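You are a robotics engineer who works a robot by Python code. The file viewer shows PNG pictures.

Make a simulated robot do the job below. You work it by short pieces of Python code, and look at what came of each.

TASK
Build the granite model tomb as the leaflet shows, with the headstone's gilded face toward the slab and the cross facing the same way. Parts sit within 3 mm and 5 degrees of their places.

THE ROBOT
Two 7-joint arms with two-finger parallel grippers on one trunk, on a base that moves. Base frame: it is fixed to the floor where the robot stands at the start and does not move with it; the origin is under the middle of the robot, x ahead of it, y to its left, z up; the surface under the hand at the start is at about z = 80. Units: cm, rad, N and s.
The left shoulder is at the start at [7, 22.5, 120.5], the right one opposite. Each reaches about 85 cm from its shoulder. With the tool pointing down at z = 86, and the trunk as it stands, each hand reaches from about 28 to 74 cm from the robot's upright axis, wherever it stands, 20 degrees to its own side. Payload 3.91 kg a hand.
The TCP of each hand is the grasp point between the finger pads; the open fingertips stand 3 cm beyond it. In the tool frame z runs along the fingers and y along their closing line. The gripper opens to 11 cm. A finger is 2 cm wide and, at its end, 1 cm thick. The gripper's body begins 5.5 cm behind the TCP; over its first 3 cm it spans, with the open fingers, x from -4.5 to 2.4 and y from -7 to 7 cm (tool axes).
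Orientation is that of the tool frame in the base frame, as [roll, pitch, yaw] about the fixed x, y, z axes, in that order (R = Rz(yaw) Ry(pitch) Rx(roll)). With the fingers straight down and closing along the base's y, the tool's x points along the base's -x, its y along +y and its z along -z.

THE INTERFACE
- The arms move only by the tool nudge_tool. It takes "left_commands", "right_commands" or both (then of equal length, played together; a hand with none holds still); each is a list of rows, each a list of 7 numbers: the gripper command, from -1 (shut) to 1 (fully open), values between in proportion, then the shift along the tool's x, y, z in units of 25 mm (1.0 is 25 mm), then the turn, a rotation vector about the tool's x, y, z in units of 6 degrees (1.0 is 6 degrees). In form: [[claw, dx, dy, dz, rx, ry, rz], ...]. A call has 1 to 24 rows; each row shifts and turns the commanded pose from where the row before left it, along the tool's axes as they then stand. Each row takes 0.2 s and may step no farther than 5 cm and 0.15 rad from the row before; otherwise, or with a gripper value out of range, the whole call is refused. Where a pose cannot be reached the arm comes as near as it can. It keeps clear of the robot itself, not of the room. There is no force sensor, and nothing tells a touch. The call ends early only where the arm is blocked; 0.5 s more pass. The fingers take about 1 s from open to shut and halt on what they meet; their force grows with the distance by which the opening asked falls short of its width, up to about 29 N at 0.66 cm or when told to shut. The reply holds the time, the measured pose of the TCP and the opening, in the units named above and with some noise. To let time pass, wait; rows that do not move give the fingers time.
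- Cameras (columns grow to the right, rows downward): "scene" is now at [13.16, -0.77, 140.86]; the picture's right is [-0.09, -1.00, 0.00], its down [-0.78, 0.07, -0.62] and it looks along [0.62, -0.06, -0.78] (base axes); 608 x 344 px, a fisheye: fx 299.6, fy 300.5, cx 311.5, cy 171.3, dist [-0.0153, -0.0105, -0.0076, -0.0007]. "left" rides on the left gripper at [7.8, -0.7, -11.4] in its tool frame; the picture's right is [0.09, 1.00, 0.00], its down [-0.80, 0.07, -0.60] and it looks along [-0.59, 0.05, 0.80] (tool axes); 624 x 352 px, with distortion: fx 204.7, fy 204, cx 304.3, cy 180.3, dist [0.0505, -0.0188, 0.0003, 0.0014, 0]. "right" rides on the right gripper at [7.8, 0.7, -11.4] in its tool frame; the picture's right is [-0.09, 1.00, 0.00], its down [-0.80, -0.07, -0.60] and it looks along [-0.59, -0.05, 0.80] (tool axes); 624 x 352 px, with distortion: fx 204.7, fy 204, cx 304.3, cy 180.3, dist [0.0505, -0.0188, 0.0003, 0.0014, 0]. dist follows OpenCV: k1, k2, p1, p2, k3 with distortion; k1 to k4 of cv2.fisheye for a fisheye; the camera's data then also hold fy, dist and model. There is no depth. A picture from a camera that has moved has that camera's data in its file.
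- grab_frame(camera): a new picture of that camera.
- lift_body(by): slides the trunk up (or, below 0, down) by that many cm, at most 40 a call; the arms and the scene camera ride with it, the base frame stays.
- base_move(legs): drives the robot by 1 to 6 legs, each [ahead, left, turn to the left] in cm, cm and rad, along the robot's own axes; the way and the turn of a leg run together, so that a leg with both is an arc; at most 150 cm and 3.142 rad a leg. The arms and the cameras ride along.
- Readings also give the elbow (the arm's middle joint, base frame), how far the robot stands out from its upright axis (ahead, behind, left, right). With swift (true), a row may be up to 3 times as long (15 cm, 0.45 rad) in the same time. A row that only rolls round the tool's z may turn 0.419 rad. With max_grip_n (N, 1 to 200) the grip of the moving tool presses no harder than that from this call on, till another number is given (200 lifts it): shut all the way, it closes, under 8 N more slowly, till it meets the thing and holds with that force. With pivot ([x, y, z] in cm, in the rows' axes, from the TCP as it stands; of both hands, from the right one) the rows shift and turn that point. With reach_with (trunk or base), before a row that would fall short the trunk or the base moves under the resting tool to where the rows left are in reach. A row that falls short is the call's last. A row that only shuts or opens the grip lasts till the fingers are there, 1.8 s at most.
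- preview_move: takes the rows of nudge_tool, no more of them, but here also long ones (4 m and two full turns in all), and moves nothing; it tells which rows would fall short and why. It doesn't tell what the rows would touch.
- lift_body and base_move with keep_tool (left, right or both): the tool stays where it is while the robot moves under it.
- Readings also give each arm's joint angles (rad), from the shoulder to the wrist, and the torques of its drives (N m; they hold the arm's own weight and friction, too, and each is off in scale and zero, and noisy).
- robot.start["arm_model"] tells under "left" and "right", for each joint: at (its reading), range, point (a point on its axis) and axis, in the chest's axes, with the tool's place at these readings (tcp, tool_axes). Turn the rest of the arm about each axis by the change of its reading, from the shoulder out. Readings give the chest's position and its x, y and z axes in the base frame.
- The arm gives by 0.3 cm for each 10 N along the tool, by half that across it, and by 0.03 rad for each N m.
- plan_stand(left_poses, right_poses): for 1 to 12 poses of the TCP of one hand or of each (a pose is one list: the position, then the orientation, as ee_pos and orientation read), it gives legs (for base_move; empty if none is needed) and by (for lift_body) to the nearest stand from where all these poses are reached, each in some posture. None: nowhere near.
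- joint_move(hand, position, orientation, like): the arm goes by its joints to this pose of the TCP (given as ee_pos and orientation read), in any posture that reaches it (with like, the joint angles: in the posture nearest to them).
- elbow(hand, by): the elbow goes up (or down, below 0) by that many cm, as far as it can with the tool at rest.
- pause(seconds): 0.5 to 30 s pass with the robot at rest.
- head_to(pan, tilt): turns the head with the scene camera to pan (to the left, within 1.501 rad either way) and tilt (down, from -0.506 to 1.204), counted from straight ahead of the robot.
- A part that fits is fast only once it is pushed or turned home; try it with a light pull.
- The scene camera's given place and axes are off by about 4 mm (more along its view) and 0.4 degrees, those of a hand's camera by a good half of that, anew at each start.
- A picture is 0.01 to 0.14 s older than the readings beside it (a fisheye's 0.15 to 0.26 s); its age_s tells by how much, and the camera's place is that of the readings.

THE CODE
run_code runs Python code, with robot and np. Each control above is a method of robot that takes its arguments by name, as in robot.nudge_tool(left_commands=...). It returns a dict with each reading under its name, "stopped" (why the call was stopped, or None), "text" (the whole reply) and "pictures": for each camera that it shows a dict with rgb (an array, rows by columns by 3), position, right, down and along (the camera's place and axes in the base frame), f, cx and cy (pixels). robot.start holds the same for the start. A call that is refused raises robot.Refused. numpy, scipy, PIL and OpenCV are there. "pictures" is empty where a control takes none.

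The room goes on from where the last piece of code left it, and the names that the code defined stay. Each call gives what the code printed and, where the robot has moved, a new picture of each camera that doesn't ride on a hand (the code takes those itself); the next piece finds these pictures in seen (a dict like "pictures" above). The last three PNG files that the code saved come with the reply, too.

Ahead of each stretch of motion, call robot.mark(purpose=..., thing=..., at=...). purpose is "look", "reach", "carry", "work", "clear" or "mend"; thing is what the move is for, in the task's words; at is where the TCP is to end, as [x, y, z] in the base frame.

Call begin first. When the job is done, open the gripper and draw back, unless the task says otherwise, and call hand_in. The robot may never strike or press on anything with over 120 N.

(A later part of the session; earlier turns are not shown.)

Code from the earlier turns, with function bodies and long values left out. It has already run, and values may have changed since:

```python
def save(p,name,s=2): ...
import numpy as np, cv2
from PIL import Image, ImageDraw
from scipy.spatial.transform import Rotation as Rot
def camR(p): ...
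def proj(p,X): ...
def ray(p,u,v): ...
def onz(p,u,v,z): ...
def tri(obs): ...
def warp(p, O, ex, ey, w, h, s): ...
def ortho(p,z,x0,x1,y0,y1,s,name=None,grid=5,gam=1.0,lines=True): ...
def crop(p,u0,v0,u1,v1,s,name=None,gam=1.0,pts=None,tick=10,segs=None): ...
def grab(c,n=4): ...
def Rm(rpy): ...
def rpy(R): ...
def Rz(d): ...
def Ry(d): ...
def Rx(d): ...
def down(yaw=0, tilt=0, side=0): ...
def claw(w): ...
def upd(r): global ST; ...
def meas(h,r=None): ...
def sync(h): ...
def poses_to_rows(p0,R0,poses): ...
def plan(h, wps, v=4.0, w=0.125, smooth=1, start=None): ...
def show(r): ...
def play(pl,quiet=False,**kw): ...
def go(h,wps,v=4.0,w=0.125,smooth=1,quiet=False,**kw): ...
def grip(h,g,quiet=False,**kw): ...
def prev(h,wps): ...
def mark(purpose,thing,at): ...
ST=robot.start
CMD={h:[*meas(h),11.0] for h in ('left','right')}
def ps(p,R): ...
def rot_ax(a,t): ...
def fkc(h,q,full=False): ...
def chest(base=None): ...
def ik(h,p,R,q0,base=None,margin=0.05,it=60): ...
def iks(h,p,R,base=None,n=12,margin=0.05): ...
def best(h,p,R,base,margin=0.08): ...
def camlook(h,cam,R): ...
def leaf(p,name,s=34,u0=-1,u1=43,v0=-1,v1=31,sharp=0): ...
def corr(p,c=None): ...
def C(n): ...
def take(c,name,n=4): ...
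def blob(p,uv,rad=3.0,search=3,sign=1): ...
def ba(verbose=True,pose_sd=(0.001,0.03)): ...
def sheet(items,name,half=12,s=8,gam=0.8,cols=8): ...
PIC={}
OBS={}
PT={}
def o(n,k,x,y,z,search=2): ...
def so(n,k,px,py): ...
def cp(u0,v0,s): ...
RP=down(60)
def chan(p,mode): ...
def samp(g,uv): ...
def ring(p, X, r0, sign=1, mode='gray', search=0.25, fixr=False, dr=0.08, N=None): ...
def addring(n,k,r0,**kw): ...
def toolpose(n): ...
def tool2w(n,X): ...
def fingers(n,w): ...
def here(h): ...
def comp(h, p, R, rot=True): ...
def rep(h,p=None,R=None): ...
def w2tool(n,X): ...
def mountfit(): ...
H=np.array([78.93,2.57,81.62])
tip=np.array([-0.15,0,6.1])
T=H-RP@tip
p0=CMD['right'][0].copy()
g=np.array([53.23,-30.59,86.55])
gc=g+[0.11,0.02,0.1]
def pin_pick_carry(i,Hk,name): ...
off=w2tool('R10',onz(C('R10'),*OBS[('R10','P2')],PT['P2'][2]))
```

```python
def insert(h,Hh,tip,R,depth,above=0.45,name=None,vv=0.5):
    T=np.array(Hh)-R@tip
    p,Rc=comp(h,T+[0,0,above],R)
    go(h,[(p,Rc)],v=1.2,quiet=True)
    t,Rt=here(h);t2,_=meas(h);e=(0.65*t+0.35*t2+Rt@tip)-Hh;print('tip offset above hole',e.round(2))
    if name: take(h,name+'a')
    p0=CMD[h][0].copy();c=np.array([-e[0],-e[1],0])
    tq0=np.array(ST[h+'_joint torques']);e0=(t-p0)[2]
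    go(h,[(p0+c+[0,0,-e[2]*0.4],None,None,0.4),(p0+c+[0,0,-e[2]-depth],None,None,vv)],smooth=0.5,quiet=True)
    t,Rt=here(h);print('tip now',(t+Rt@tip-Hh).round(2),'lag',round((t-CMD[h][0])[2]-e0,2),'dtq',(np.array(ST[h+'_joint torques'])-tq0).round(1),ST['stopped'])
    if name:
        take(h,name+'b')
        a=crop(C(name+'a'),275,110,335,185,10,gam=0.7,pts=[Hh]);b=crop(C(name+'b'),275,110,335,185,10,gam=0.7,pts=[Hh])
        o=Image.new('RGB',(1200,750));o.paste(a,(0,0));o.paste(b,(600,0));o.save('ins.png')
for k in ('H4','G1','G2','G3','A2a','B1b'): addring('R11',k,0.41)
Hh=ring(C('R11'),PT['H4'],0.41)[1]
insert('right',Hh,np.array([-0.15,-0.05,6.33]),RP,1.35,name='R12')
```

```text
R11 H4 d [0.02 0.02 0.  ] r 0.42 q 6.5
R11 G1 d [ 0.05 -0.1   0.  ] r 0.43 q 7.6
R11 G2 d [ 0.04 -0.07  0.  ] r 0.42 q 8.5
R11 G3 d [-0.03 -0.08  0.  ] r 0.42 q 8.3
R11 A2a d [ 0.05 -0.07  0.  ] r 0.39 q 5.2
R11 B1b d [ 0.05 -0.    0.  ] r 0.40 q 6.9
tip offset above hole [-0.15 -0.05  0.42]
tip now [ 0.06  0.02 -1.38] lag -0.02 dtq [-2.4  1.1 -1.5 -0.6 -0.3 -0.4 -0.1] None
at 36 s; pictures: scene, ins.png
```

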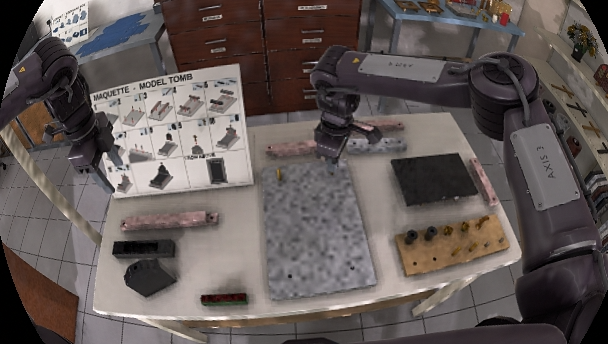

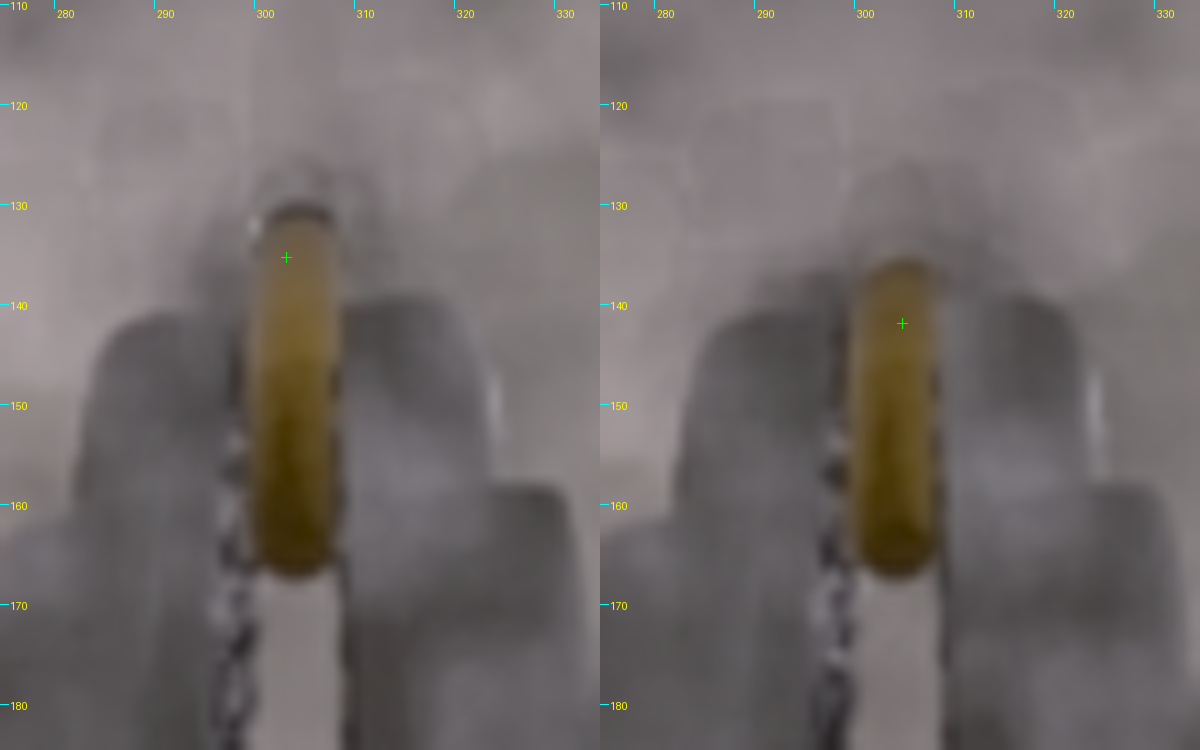

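```python
def pin_next(i,g,name,prevname):
    mark('clear',prevname,CMD['right'][0]+[0,0,5])
    grip('right',2.6,quiet=True)
    take('right',name+'r')
    p0=CMD['right'][0].copy()
    mark('reach','brass pin %d'%i,g)
    gc=np.array(g)+[0.08,0.0,0.0];d=gc-p0;d[2]=0;d/=np.linalg.norm(d)
    go('right',[(p0+[0,0,4.0],RP,None,2.0),(p0+3*d+[0,0,6],RP),(gc-2*d+[0,0,6.5],RP),(gc+[0,0,4.0],RP),(gc,RP,None,1.6)])
    take('right',name)
    a=crop(C(name+'r'),275,110,335,185,10,gam=0.7);b=crop(C(name),275,110,335,185,10,gam=0.7,pts=[tool2w(name,[-0.14,-0.05,1.15]),tool2w(name,[-0.14,-0.05,4.85])])
    o=Image.new('RGB',(1200,750));o.paste(a,(0,0));o.paste(b,(600,0));o.save('a.png')
pin_next(3,[53.40,-35.58,86.55],'R13','brass pin 2')
save(PIC['R13'],'b.png',2.4)
```

```text
t=41.0 stopped=None
 left p=[ 68.61  35.9  103.  ] err=[-0.19 -0.1   0.  ] rerr=[ 0.   -0.03  0.07] open=5.93 q=[2.48, 0.91, -2.53, 1.74, -1.31, 0.47, 0.66] tq=[11.8, -7.1, 8.1, -2.4, 0.1, -0.2, 0.3]
 right p=[ 53.5  -35.52  86.4 ] err=[ 0.02  0.06 -0.15] rerr=[0.07 0.   0.19] open=2.63 q=[1.94, 1.52, -2.22, 2.19, -1.32, -0.15, 1.17] tq=[6.0, -2.8, 7.2, 0.8, -0.1, -0.2, 0.1]
at 41 s; pictures: scene, a.png, b.png
```

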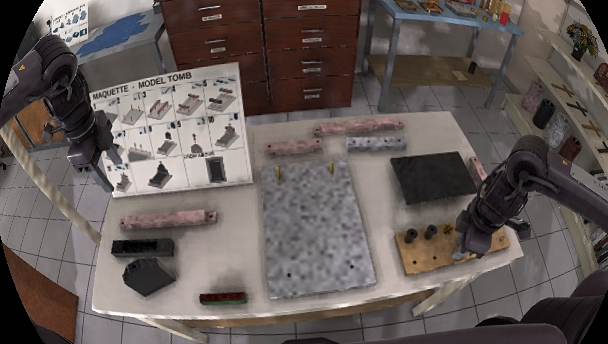

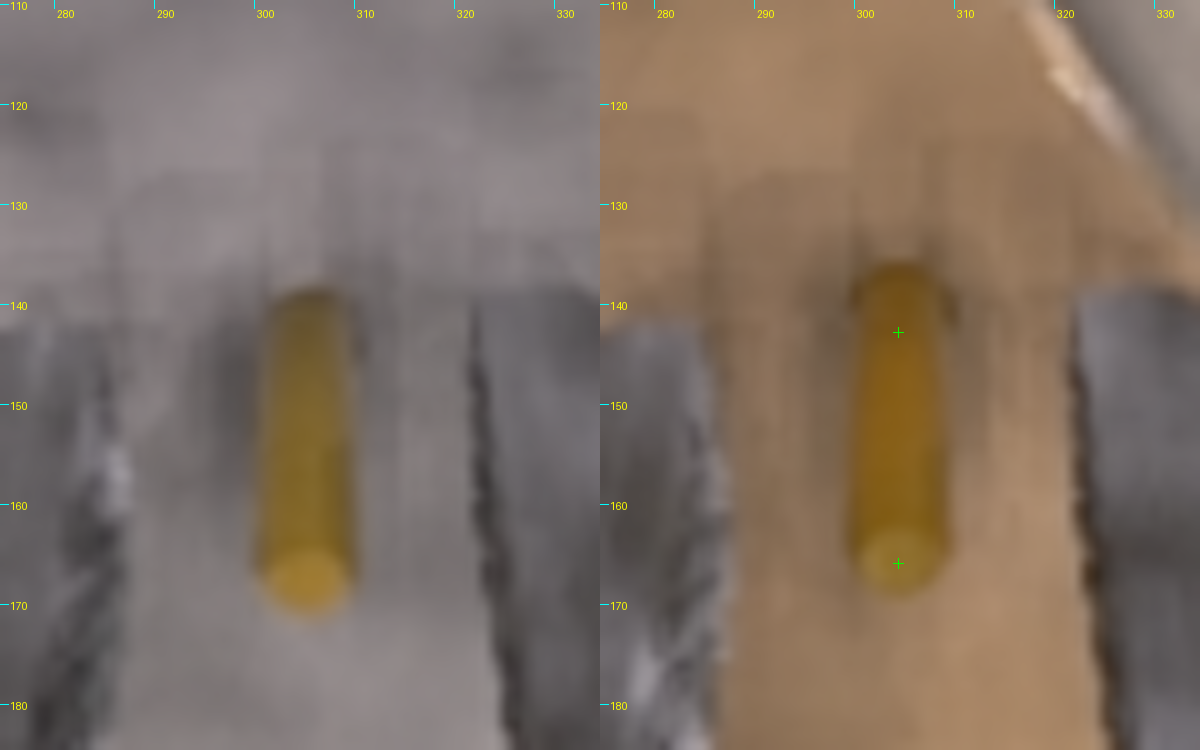

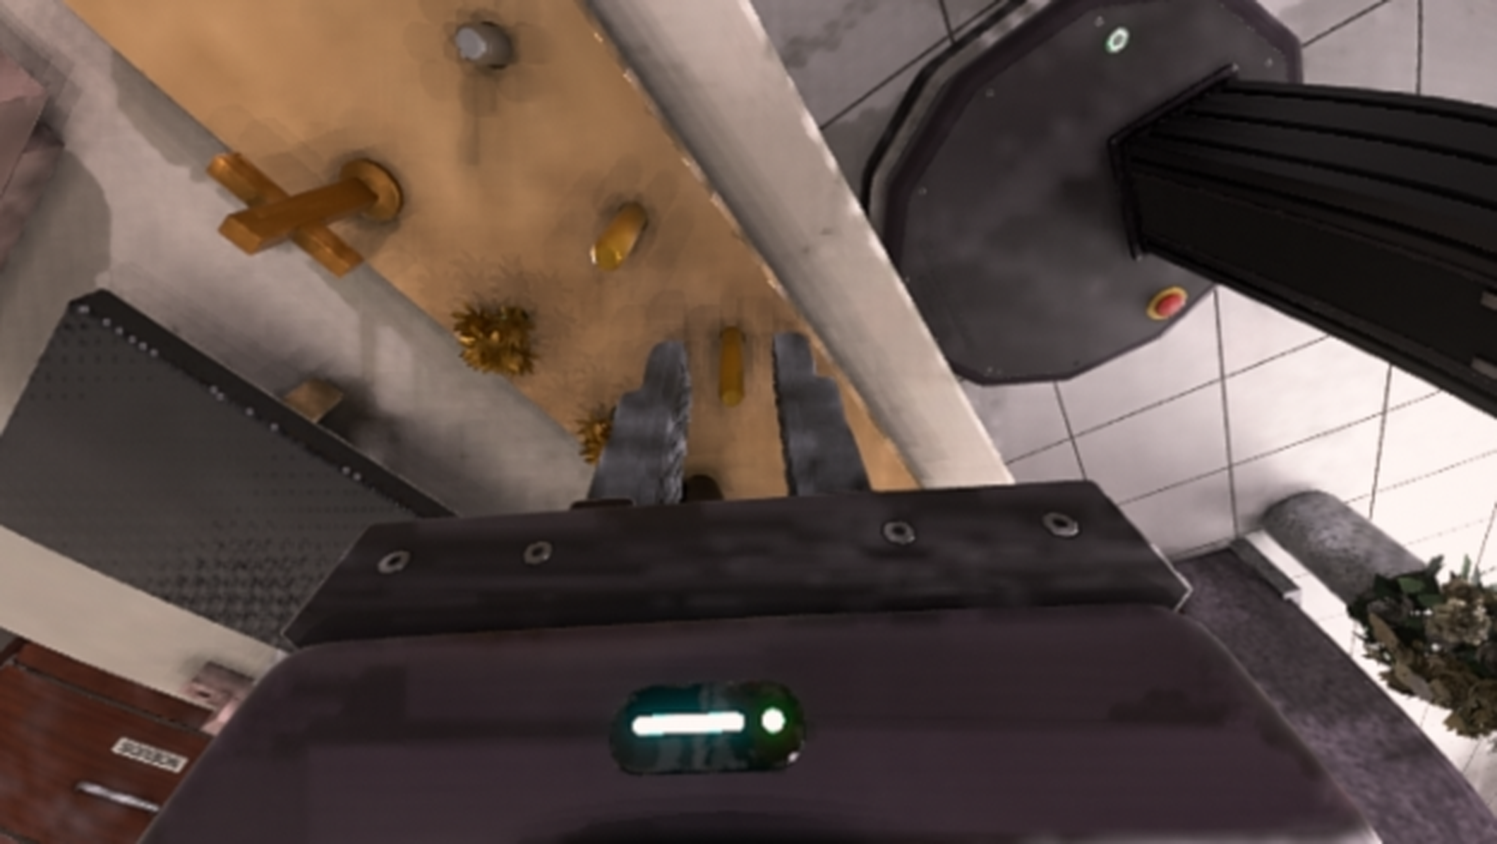

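```python
def toolray(n,u,v,z):
    p=C(n);t,R=toolpose(n);o=(p['position']-t)@R;d=ray(p,u,v)@R
    return o+d*(z-o[2])/d[2]
print(toolray('R13',304.6,140.2,4.85),toolray('R13',304.4,165.8,0.85))
pin_pick_carry(3,'H1','R14')
o=ring(C('R14'),PT['H1'],0.42);print(o,PT['H1'],toolray('R14',*o[0],90.3-81.65))
save(PIC['R14'],'b.png',2.4)
```

```text
[ 0.09848189 -0.01466131  4.85      ] [ 0.06232253 -0.03261682  0.85      ]
t=46.6 stopped=None
 left p=[ 68.64  36.09 102.98] err=[-0.16  0.09 -0.02] rerr=[ 0.   -0.03  0.07] open=5.93 q=[2.48, 0.92, -2.53, 1.75, -1.31, 0.46, 0.67] tq=[11.8, -6.6, 8.2, -2.4, 0.1, -0.2, 0.4]
 right p=[53.76  1.7  90.31] err=[0.04 0.08 0.01] rerr=[ 0.05  0.08 -0.03] open=0.65 q=[1.91, 0.12, -1.98, 2.04, -1.1, 0.14, 2.4] tq=[11.9, 3.3, 7.0, -1.4, -0.1, -0.2, 0.1]
(array([303.26748656, 124.17001189]), array([53.73606181,  1.47184659, 81.61004428]), np.float64(0.41892674376660477), np.float64(6.802401065826416)) [53.62478884  1.61934454 81.61004428] [ 0.04430264 -0.15293525  8.65      ]
at 47 s; pictures: scene, a.png, b.png
```

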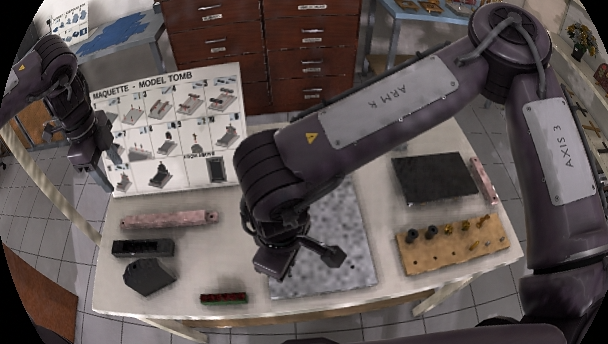

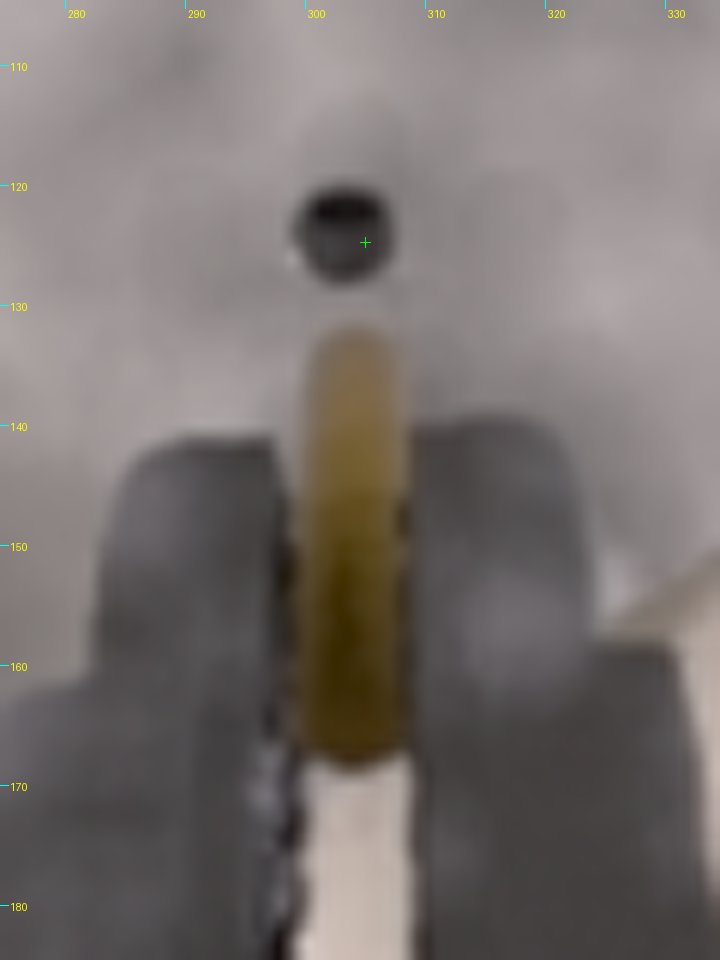

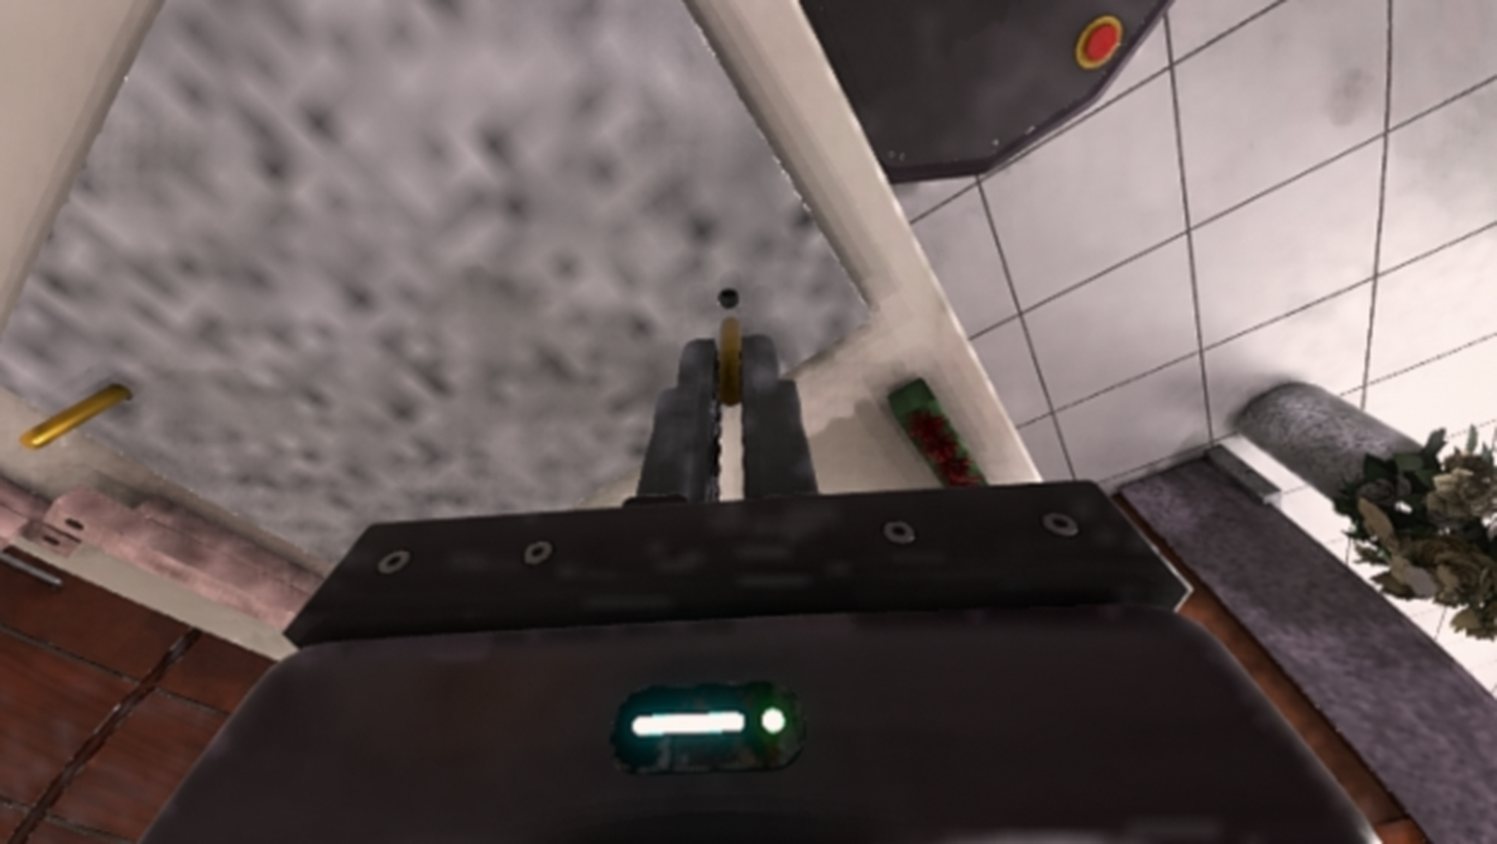

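```python
def drop_in(h,hole_t,tip_t,depth,name=None,slow=0.5):
    p0,R=CMD[h][0].copy(),CMD[h][1];d=R@(np.array(hole_t)-np.array(tip_t))
    tq0=np.array(ST[h+'_joint torques'])
    W=[(p0+d+[0,0,0.6],None,None,1.2)] if -d[2]>0.9 else [(p0+[d[0],d[1],d[2]*0.3],None,None,0.4)]
    go(h,W+[(p0+d-[0,0,depth],None,None,slow)],smooth=0.6,quiet=True)
    t,Rt=here(h);print('err cam',(t-CMD[h][0]).round(2),'err ee',(meas(h)[0]-CMD[h][0]).round(2),'dtq',(np.array(ST[h+'_joint torques'])-tq0).round(1),ST['stopped'])
    if name: take(h,name)
OBS[('R14','H1')]=o[0]
drop_in('right',toolray('R14',*o[0],8.65),[0.08,-0.04,5.87],1.1,'R15')
crop(C('R15'),275,110,335,185,10,'a.png',gam=0.7,pts=[tool2w('R15',[0.08,-0.04,4.87])])
```

```text
err cam [0.02 0.19 0.13] err ee [-0.01 -0.07  0.08] dtq [-0.7 -1.1 -1.2 -0.2  0.  -0.2  0. ] None
at 48 s; pictures: scene, a.png
```

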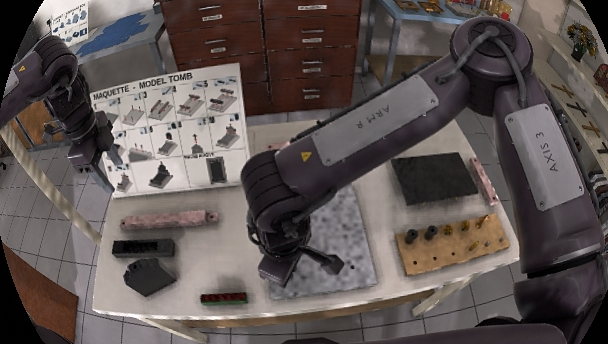

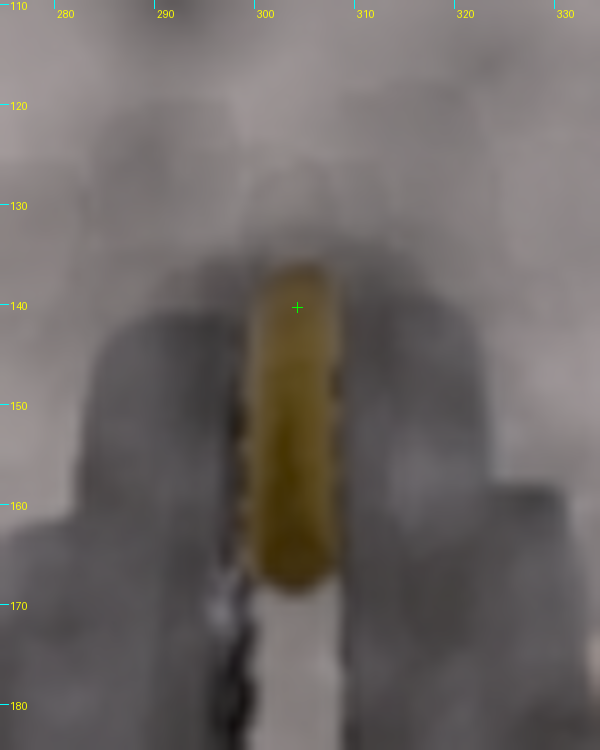

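```python
pin_next(4,[53.57,-40.58,86.55],'R16','brass pin 3')
save(PIC['R16'],'b.png',2.4)
```

```text
t=52.9 stopped=None
 left p=[ 68.7   35.96 102.97] err=[-0.1  -0.04 -0.03] rerr=[ 0.   -0.03  0.07] open=5.93 q=[2.47, 0.92, -2.54, 1.75, -1.3, 0.45, 0.67] tq=[12.7, -6.2, 8.2, -2.4, -0.0, -0.2, 0.3]
 right p=[ 53.8  -34.32  92.82] err=[0.15 6.26 6.27] rerr=[-0.1   0.16  0.08] open=2.64 q=[2.37, 1.49, -2.46, 2.27, -1.47, -0.01, 1.28] tq=[6.9, -5.4, 7.3, 0.1, -0.3, -0.1, 0.1]
at 53 s; pictures: scene, a.png, b.png
```

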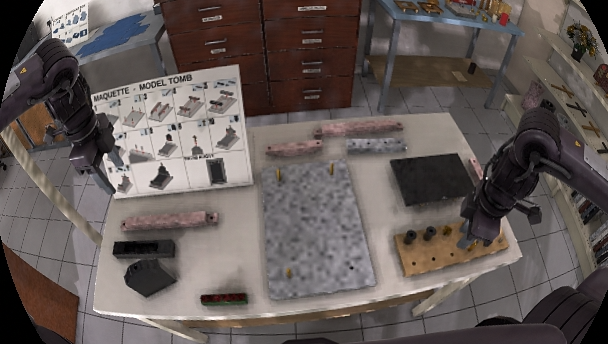

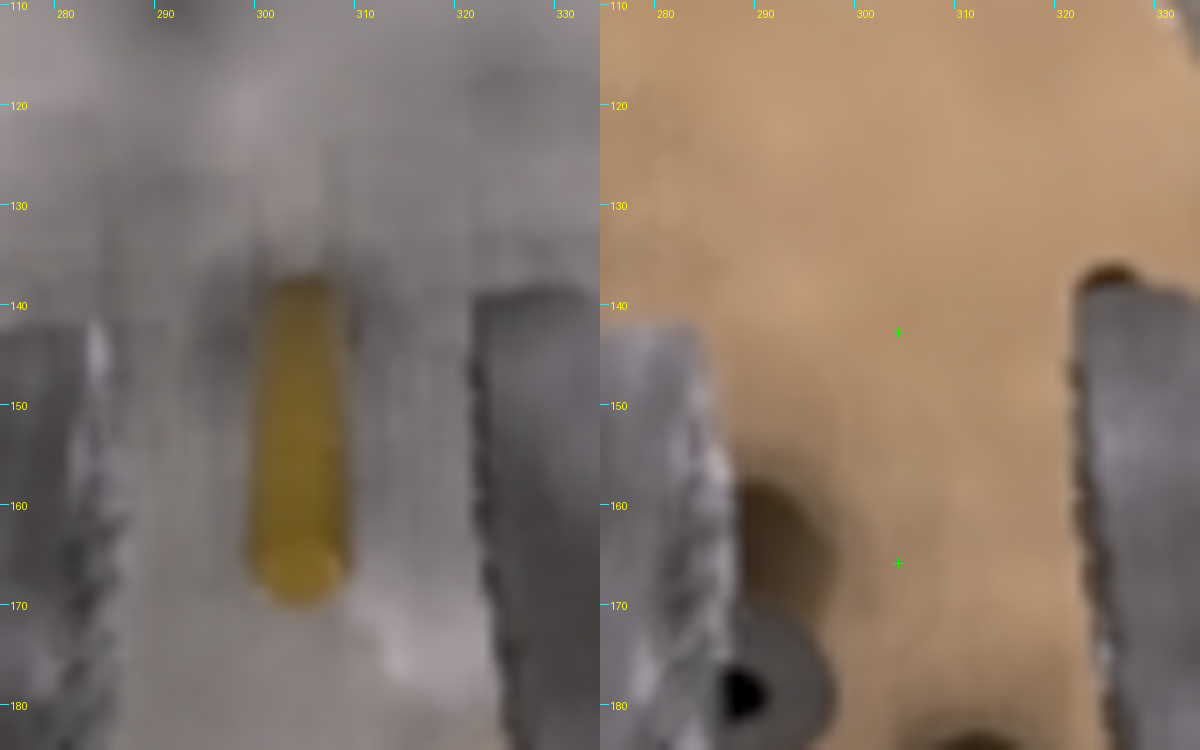

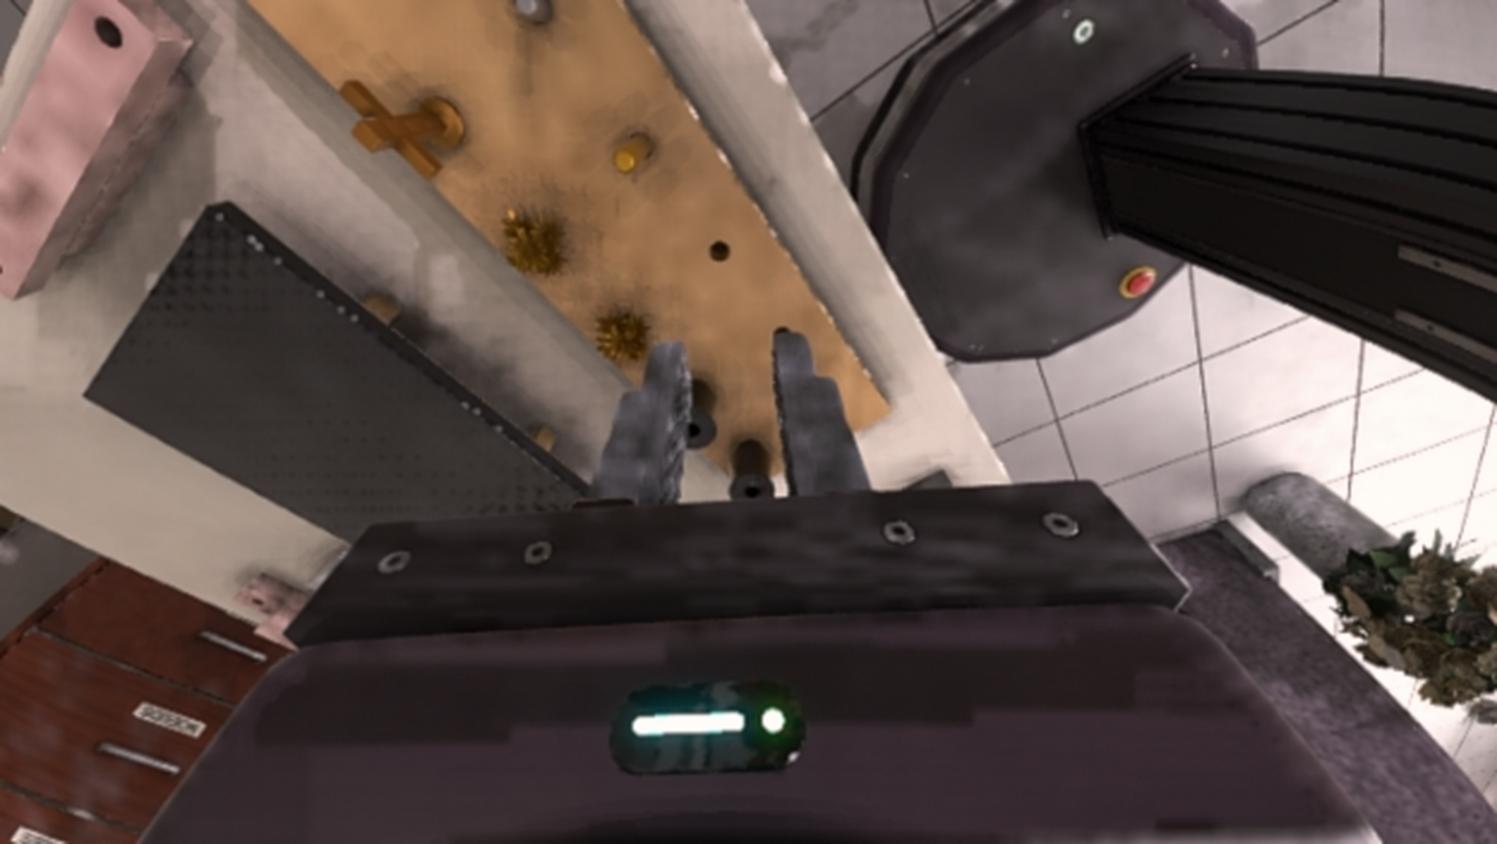

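```python
print(ST['text']);print([k for k in ST.keys()])
t,Rt=here('right');t2,R2=meas('right')
CMD['right']=[(t+t2)/2,RP,2.6]
prev('right',[([53.65,-40.58,90.5],RP),([53.65,-40.58,86.55],RP),([53.65,-40.58,90.0],RP),([53.65,-35,91.0],RP)])
prev('right',[([53.65,-36,90.5],RP),([53.65,-40.58,89.7],RP),([53.65,-40.58,86.55],RP)])
for z in (86.5,90,93):
  for base in [None,(21,-5,0,120.5),(17,0,0,120.5),(21,0,0,126),(21,0,0,114)]:
    o=best('right',[53.6,-40.6,z],RP,base,0.0);print(z,base,round(o[1],1),o[0].round(2))
```

```text
clock: 52.9
left_ee_pos: [68.7, 35.96, 102.97]
left_orientation: [3.141, 0.0, 1.6]
left_opening: 5.93
left_joint angles: [2.47, 0.916, -2.536, 1.749, -1.299, 0.454, 0.67]
left_joint torques: [12.66, -6.19, 8.18, -2.37, -0.01, -0.2, 0.31]
left_elbow: [40.99, 45.58, 134.56]
right_ee_pos: [53.8, -34.32, 92.82]
right_orientation: [3.14, -0.003, -2.093]
right_opening: 2.64
right_joint angles: [2.37, 1.491, -2.456, 2.272, -1.466, -0.014, 1.276]
right_joint torques: [6.87, -5.44, 7.29, 0.08, -0.26, -0.13, 0.12]
right_elbow: [31.28, -51.97, 122.37]
right hand out of reach, approached as far as the arm can: row 13 (row 13: joint 3, 5 at its end (1 is at the shoulder); short by 2.1 cm and 0.0 rad)
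right joints allow a turn about the tool's z of: [1.571, -4.189]
trunk travel left (down, up): [-69.8, 24.2]
robot x, y, heading: [20.69, 0.04, -0.003]
stands out: [53.4, 26.5, 53.6, 59.4]
chest position: [21.23, -0.11, 120.9]
chest axes: [[1.0, -0.001, -0.0033], [0.001, 1.0, 0.0001], [0.0033, -0.0001, 1.0]]
head pan, tilt: [-0.094, 0.897]
['stopped', 'text', 'clock', 'left_ee_pos', 'left_orientation', 'left_opening', 'left_joint angles', 'left_joint torques', 'left_elbow', 'right_ee_pos', 'right_orientation', 'right_opening', 'right_joint angles', 'right_joint torques', 'right_elbow', 'right hand out of reach, approached as far as the arm can', "right joints allow a turn about the tool's z of", 'trunk travel left (down, up)', 'robot x, y, heading', 'stands out', 'chest position', 'chest axes', 'head pan, tilt', 'pictures']
right hand would fall short: row 1 (row 1: joint 3, 5 at its end (1 is at the shoulder); short by 5.5 cm and 0.0 rad; another posture of the arm reaches the last pose; with reach_with the robot looks for a place from which the rows are in reach)
every row is in reach
86.5 None 0.0 [ 2.29  1.62 -2.56  2.06 -1.35 -0.15  0.96]
86.5 (21, -5, 0, 120.5) 0.0 [ 2.23  1.47 -2.57  2.18 -1.26 -0.13  1.18]
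86.5 (17, 0, 0, 120.5) 0.0 [ 2.23  1.42 -2.56  1.96 -1.23 -0.04  1.01]
86.5 (21, 0, 0, 126) 0.0 [ 2.07  1.52 -2.56  1.99 -1.11 -0.17  0.94]
86.5 (21, 0, 0, 114) 0.0 [ 0.82  1.67 -0.9   2.15 -1.47  0.01  1.03]
90 None 0.0 [ 2.1   1.64 -2.25  2.1  -1.47 -0.1   0.99]
90 (21, -5, 0, 120.5) 0.0 [ 2.37  1.52 -2.56  2.22 -1.4  -0.08  1.2 ]
90 (17, 0, 0, 120.5) 0.0 [ 2.36  1.46 -2.56  2.   -1.36 -0.01  1.02]
90 (21, 0, 0, 126) 0.0 [ 2.22  1.61 -2.56  2.05 -1.28 -0.17  0.95]
90 (21, 0, 0, 114) 0.0 [ 0.45  1.76 -0.47  2.18 -1.47  0.13  1.06]
93 None 0.0 [ 0.84  1.66 -0.93  2.14 -1.47  0.    1.03]
93 (21, -5, 0, 120.5) 0.6 [ 2.47  1.48 -2.57  2.24 -1.47  0.    1.24]
93 (17, 0, 0, 120.5) 0.0 [ 2.47  1.48 -2.56  2.02 -1.46  0.03  1.03]
93 (21, 0, 0, 126) 0.0 [ 2.36  1.66 -2.56  2.08 -1.43 -0.15  0.96]
93 (21, 0, 0, 114) 0.0 [ 0.36  1.84 -0.32  2.19 -1.47  0.24  1.07]
at 53 s; pictures: scene
```

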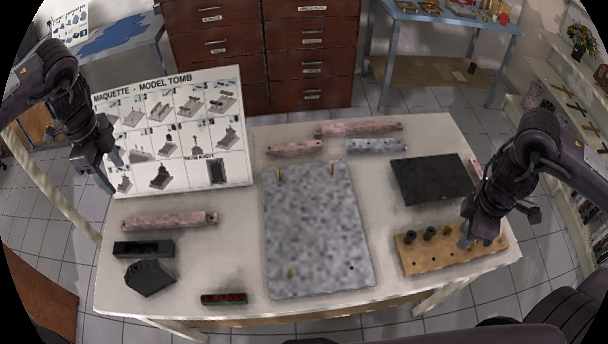

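```python
lib7=r'''
class Short(Exception): pass
def precheck(pl):
    n=max(len(x) for x in pl.values());idx=sorted(set(np.linspace(0,n-1,min(n,24)).round().astype(int)))
    args={h+'_commands':poses_to_rows(CMD[h][0],CMD[h][1],[pl[h][min(i,len(pl[h])-1)] for i in idx]) for h in pl}
    r=robot.preview_move(**args)
    if 'every row is in reach' not in r['text']: return r['text']+' (of %d)'%len(idx)
def play(pl,quiet=False,check=True,**kw):
    n=max(len(x) for x in pl.values())
    for h in pl: pl[h]=list(pl[h])+[pl[h][-1]]*(n-len(pl[h]))
    if check and n>1:
        t=precheck(pl)
        if t: raise Short(t)
    nch=-(-n//24); cuts=np.linspace(0,n,nch+1).round().astype(int)
    for a,b in zip(cuts[:-1],cuts[1:]):
        args={h+'_commands':poses_to_rows(CMD[h][0],CMD[h][1],pl[h][a:b]) for h in pl}
        r=upd(robot.nudge_tool(**args,**kw))
        for h in pl: CMD[h]=list(pl[h][b-1])
        if r['stopped'] or 'out of reach' in r['text']:
            print(r['text'])
            for h in pl: sync(h)
            raise Short('stopped or short')
    if not quiet: show(r,list(pl))
    return r
def show(r,hs=('left','right')):
    s='t=%.1f chest %s'%(r['clock'],r['chest position'])
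    for h in hs:
        p,R=meas(h,r); e=p-CMD[h][0]; a=np.degrees(Rot.from_matrix(R@CMD[h][1].T).as_rotvec())
        s+='\n %s p=%s err=%s rerr=%s open=%.2f q=%s tq=%s'%(h,p.round(2),e.round(2),a.round(2),r[h+'_opening'],np.round(r[h+'_joint angles'],2).tolist(),np.round(r[h+'_joint torques'],1).tolist())
    print(s)
def take(c,name,n=4):
    p=grab(c,n);p['cam']=c
    if c!='scene':
        p['tp'],p['tR']=meas(c);p['open']=ST[c+'_opening'];p['cmd']=(CMD[c][0].copy(),CMD[c][1].copy())
    PIC[name]=p;return corr(p)
'''
open('lib7.py','w').write(lib7); exec(lib7)
mark('reach','brass pin 4',[53.57,-40.58,86.55])
go('right',[([53.6,-36,90.5],RP),([53.6,-40.58,89.6],RP,None,2.0),([53.6,-40.58,89.0],RP,None,0.8),([53.6,-40.58,86.55],RP,None,1.2)],v=2.5,smooth=0.7)
take('right','R17')
crop(C('R17'),275,110,335,185,10,'a.png',gam=0.7,pts=[tool2w('R17',[0.08,-0.04,0.85]),tool2w('R17',[0.08,-0.04,4.85])])
save(PIC['R17'],'b.png',2.4)
```

```text
t=54.8 chest [21.27, -0.16, 121.2]
 right p=[ 53.66 -40.58  86.54] err=[ 0.06 -0.   -0.01] rerr=[-0.1   0.16  0.08] open=2.64 q=[2.22, 1.63, -2.49, 2.07, -1.35, -0.16, 0.96] tq=[6.0, -5.2, 7.3, 0.9, -0.2, -0.2, 0.1]
at 55 s; pictures: scene, a.png, b.png
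```

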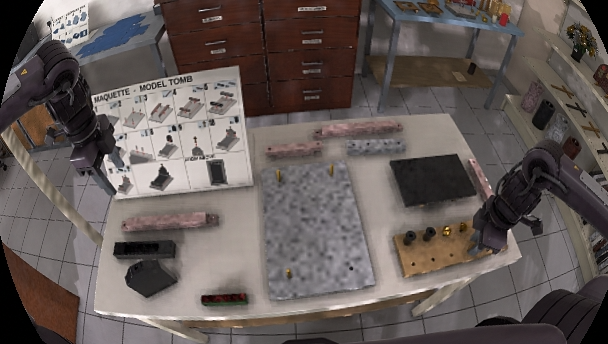

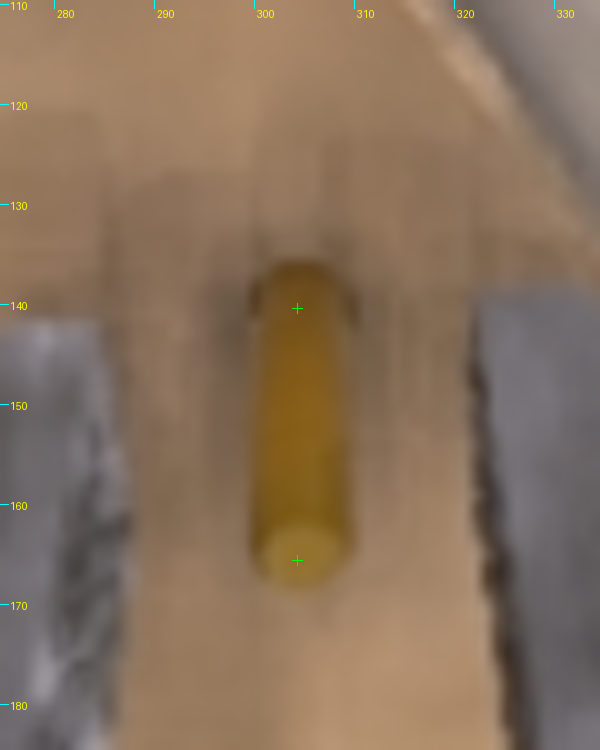

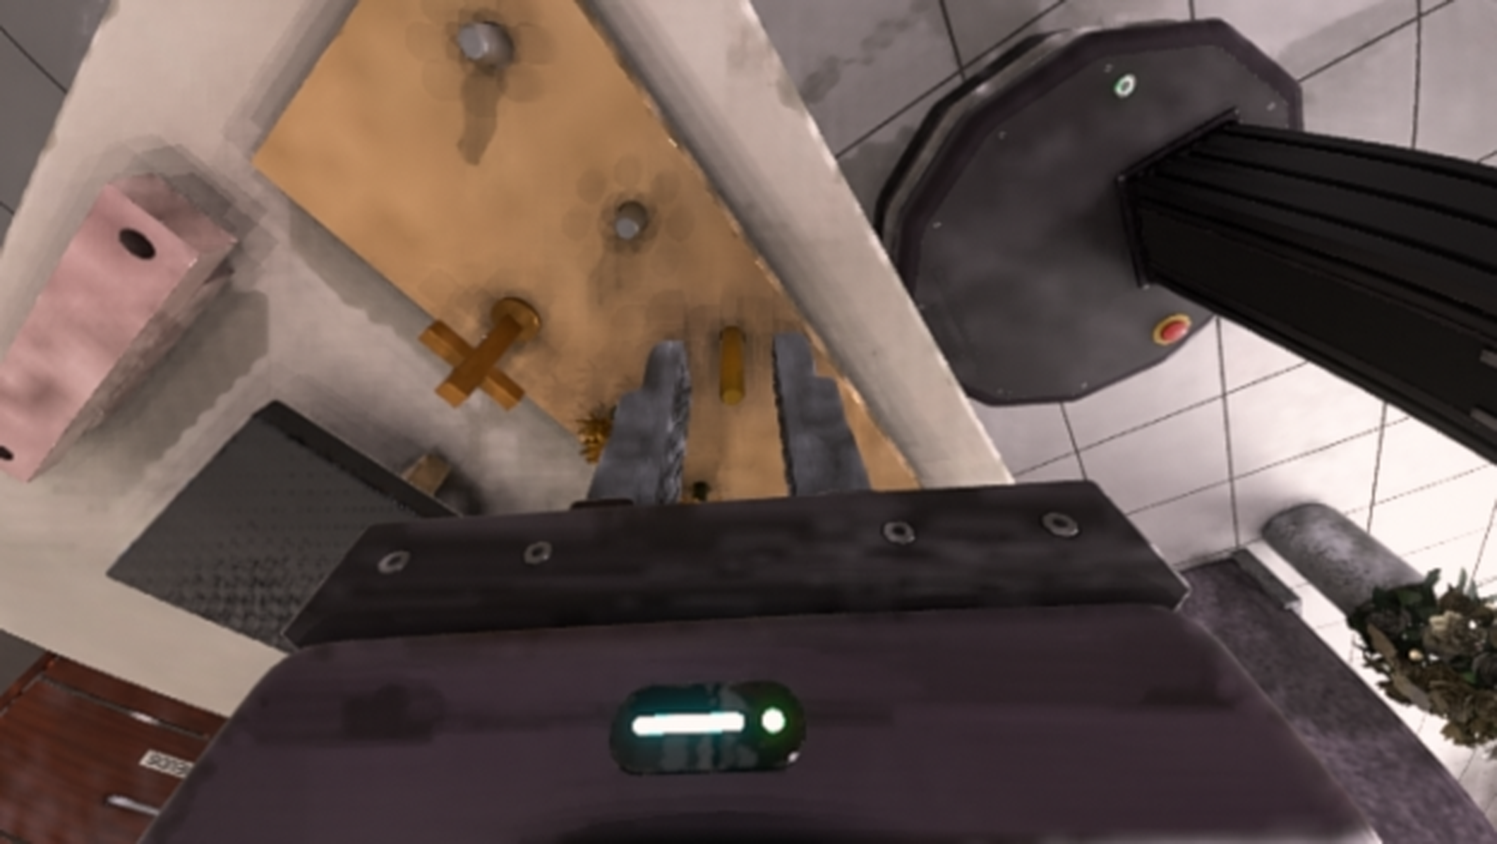

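```python
grip('right',0,quiet=True)
Hh=PT['H2'];mark('carry','brass pin 4',[Hh[0],Hh[1],86.5])
p0=CMD['right'][0].copy()
go('right',[(p0+[0,0,2.4],None,None,1.2),([53.6,-37,89.8],RP,None,3),([54.2,-11.6,90.3],RP)],smooth=0.8)
take('right','R18')
o=ring(C('R18'),PT['H2'],0.42);print(o,PT['H2'],toolray('R18',*o[0],90.3-81.65))
crop(C('R18'),275,105,335,185,12,'a.png',gam=0.7,pts=[Hh])
```

```text
t=59.0 chest [21.46, -0.01, 121.12]
 right p=[ 54.12 -11.49  90.3 ] err=[-0.08  0.11  0.  ] rerr=[-0.02  0.31  0.14] open=0.68 q=[1.82, 0.61, -2.0, 2.26, -1.22, -0.02, 2.12] tq=[11.3, 1.2, 6.6, -0.3, -0.1, -0.1, 0.1]
(array([302.1371313 , 123.35509073]), array([ 54.28475952, -11.55614977,  81.60455734]), np.float64(0.4185911904158125), np.float64(8.366852760314941)) [ 54.15354431 -11.59547264  81.60455734] [ 0.13779978 -0.25766239  8.65      ]
at 59 s; pictures: scene, a.png
```

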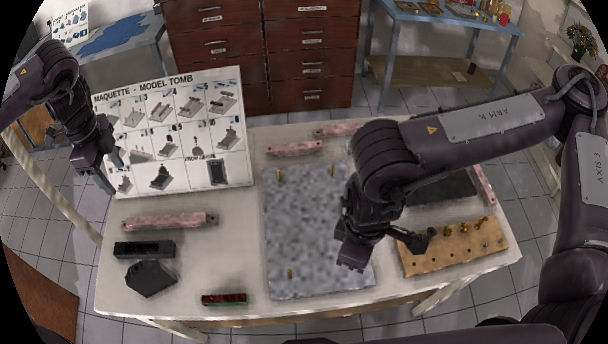

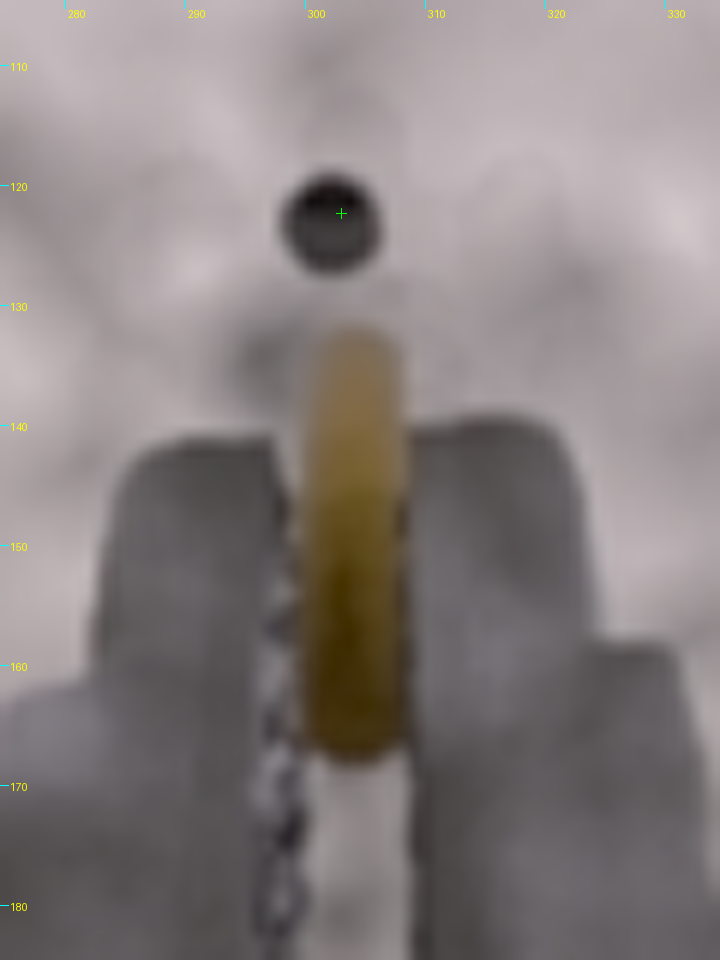

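```python
OBS[('R18','H2')]=o[0]
drop_in('right',toolray('R18',*o[0],8.65),[0.11,-0.03,5.9],1.1,'R19')
crop(C('R19'),275,110,335,185,10,'a.png',gam=0.7,pts=[tool2w('R19',[0.11,-0.03,4.9])])
for k in ('P1','P2','P3'):
    for key in [x for x in OBS if x[1]==k]: del OBS[key]
it=[]
for n,ks in [('R14',['B1b','A2a']),('R16',['B2a','V1','V2']),('R17',['B2a']),('R13',['A2b']),('R9',['B1a','B1b','A2a']),('R12a',['G1','G2']),('R18',['G1','G2','G3','G4','V1','A2b'])]:
    for k in ks:
        uv=proj(C(n),PT[k])
        it.append((n,k,uv))
sheet([i for i in it if i[2][0]>-50],'b.png',half=14,s=6,cols=9)
```

```text
err cam [-0.04  0.07  0.05] err ee [0.02 0.08 0.13] dtq [-1.1 -0.7 -1.1 -0.6 -0.1 -0.6  0. ] None
at 61 s; pictures: scene, a.png, b.png
```

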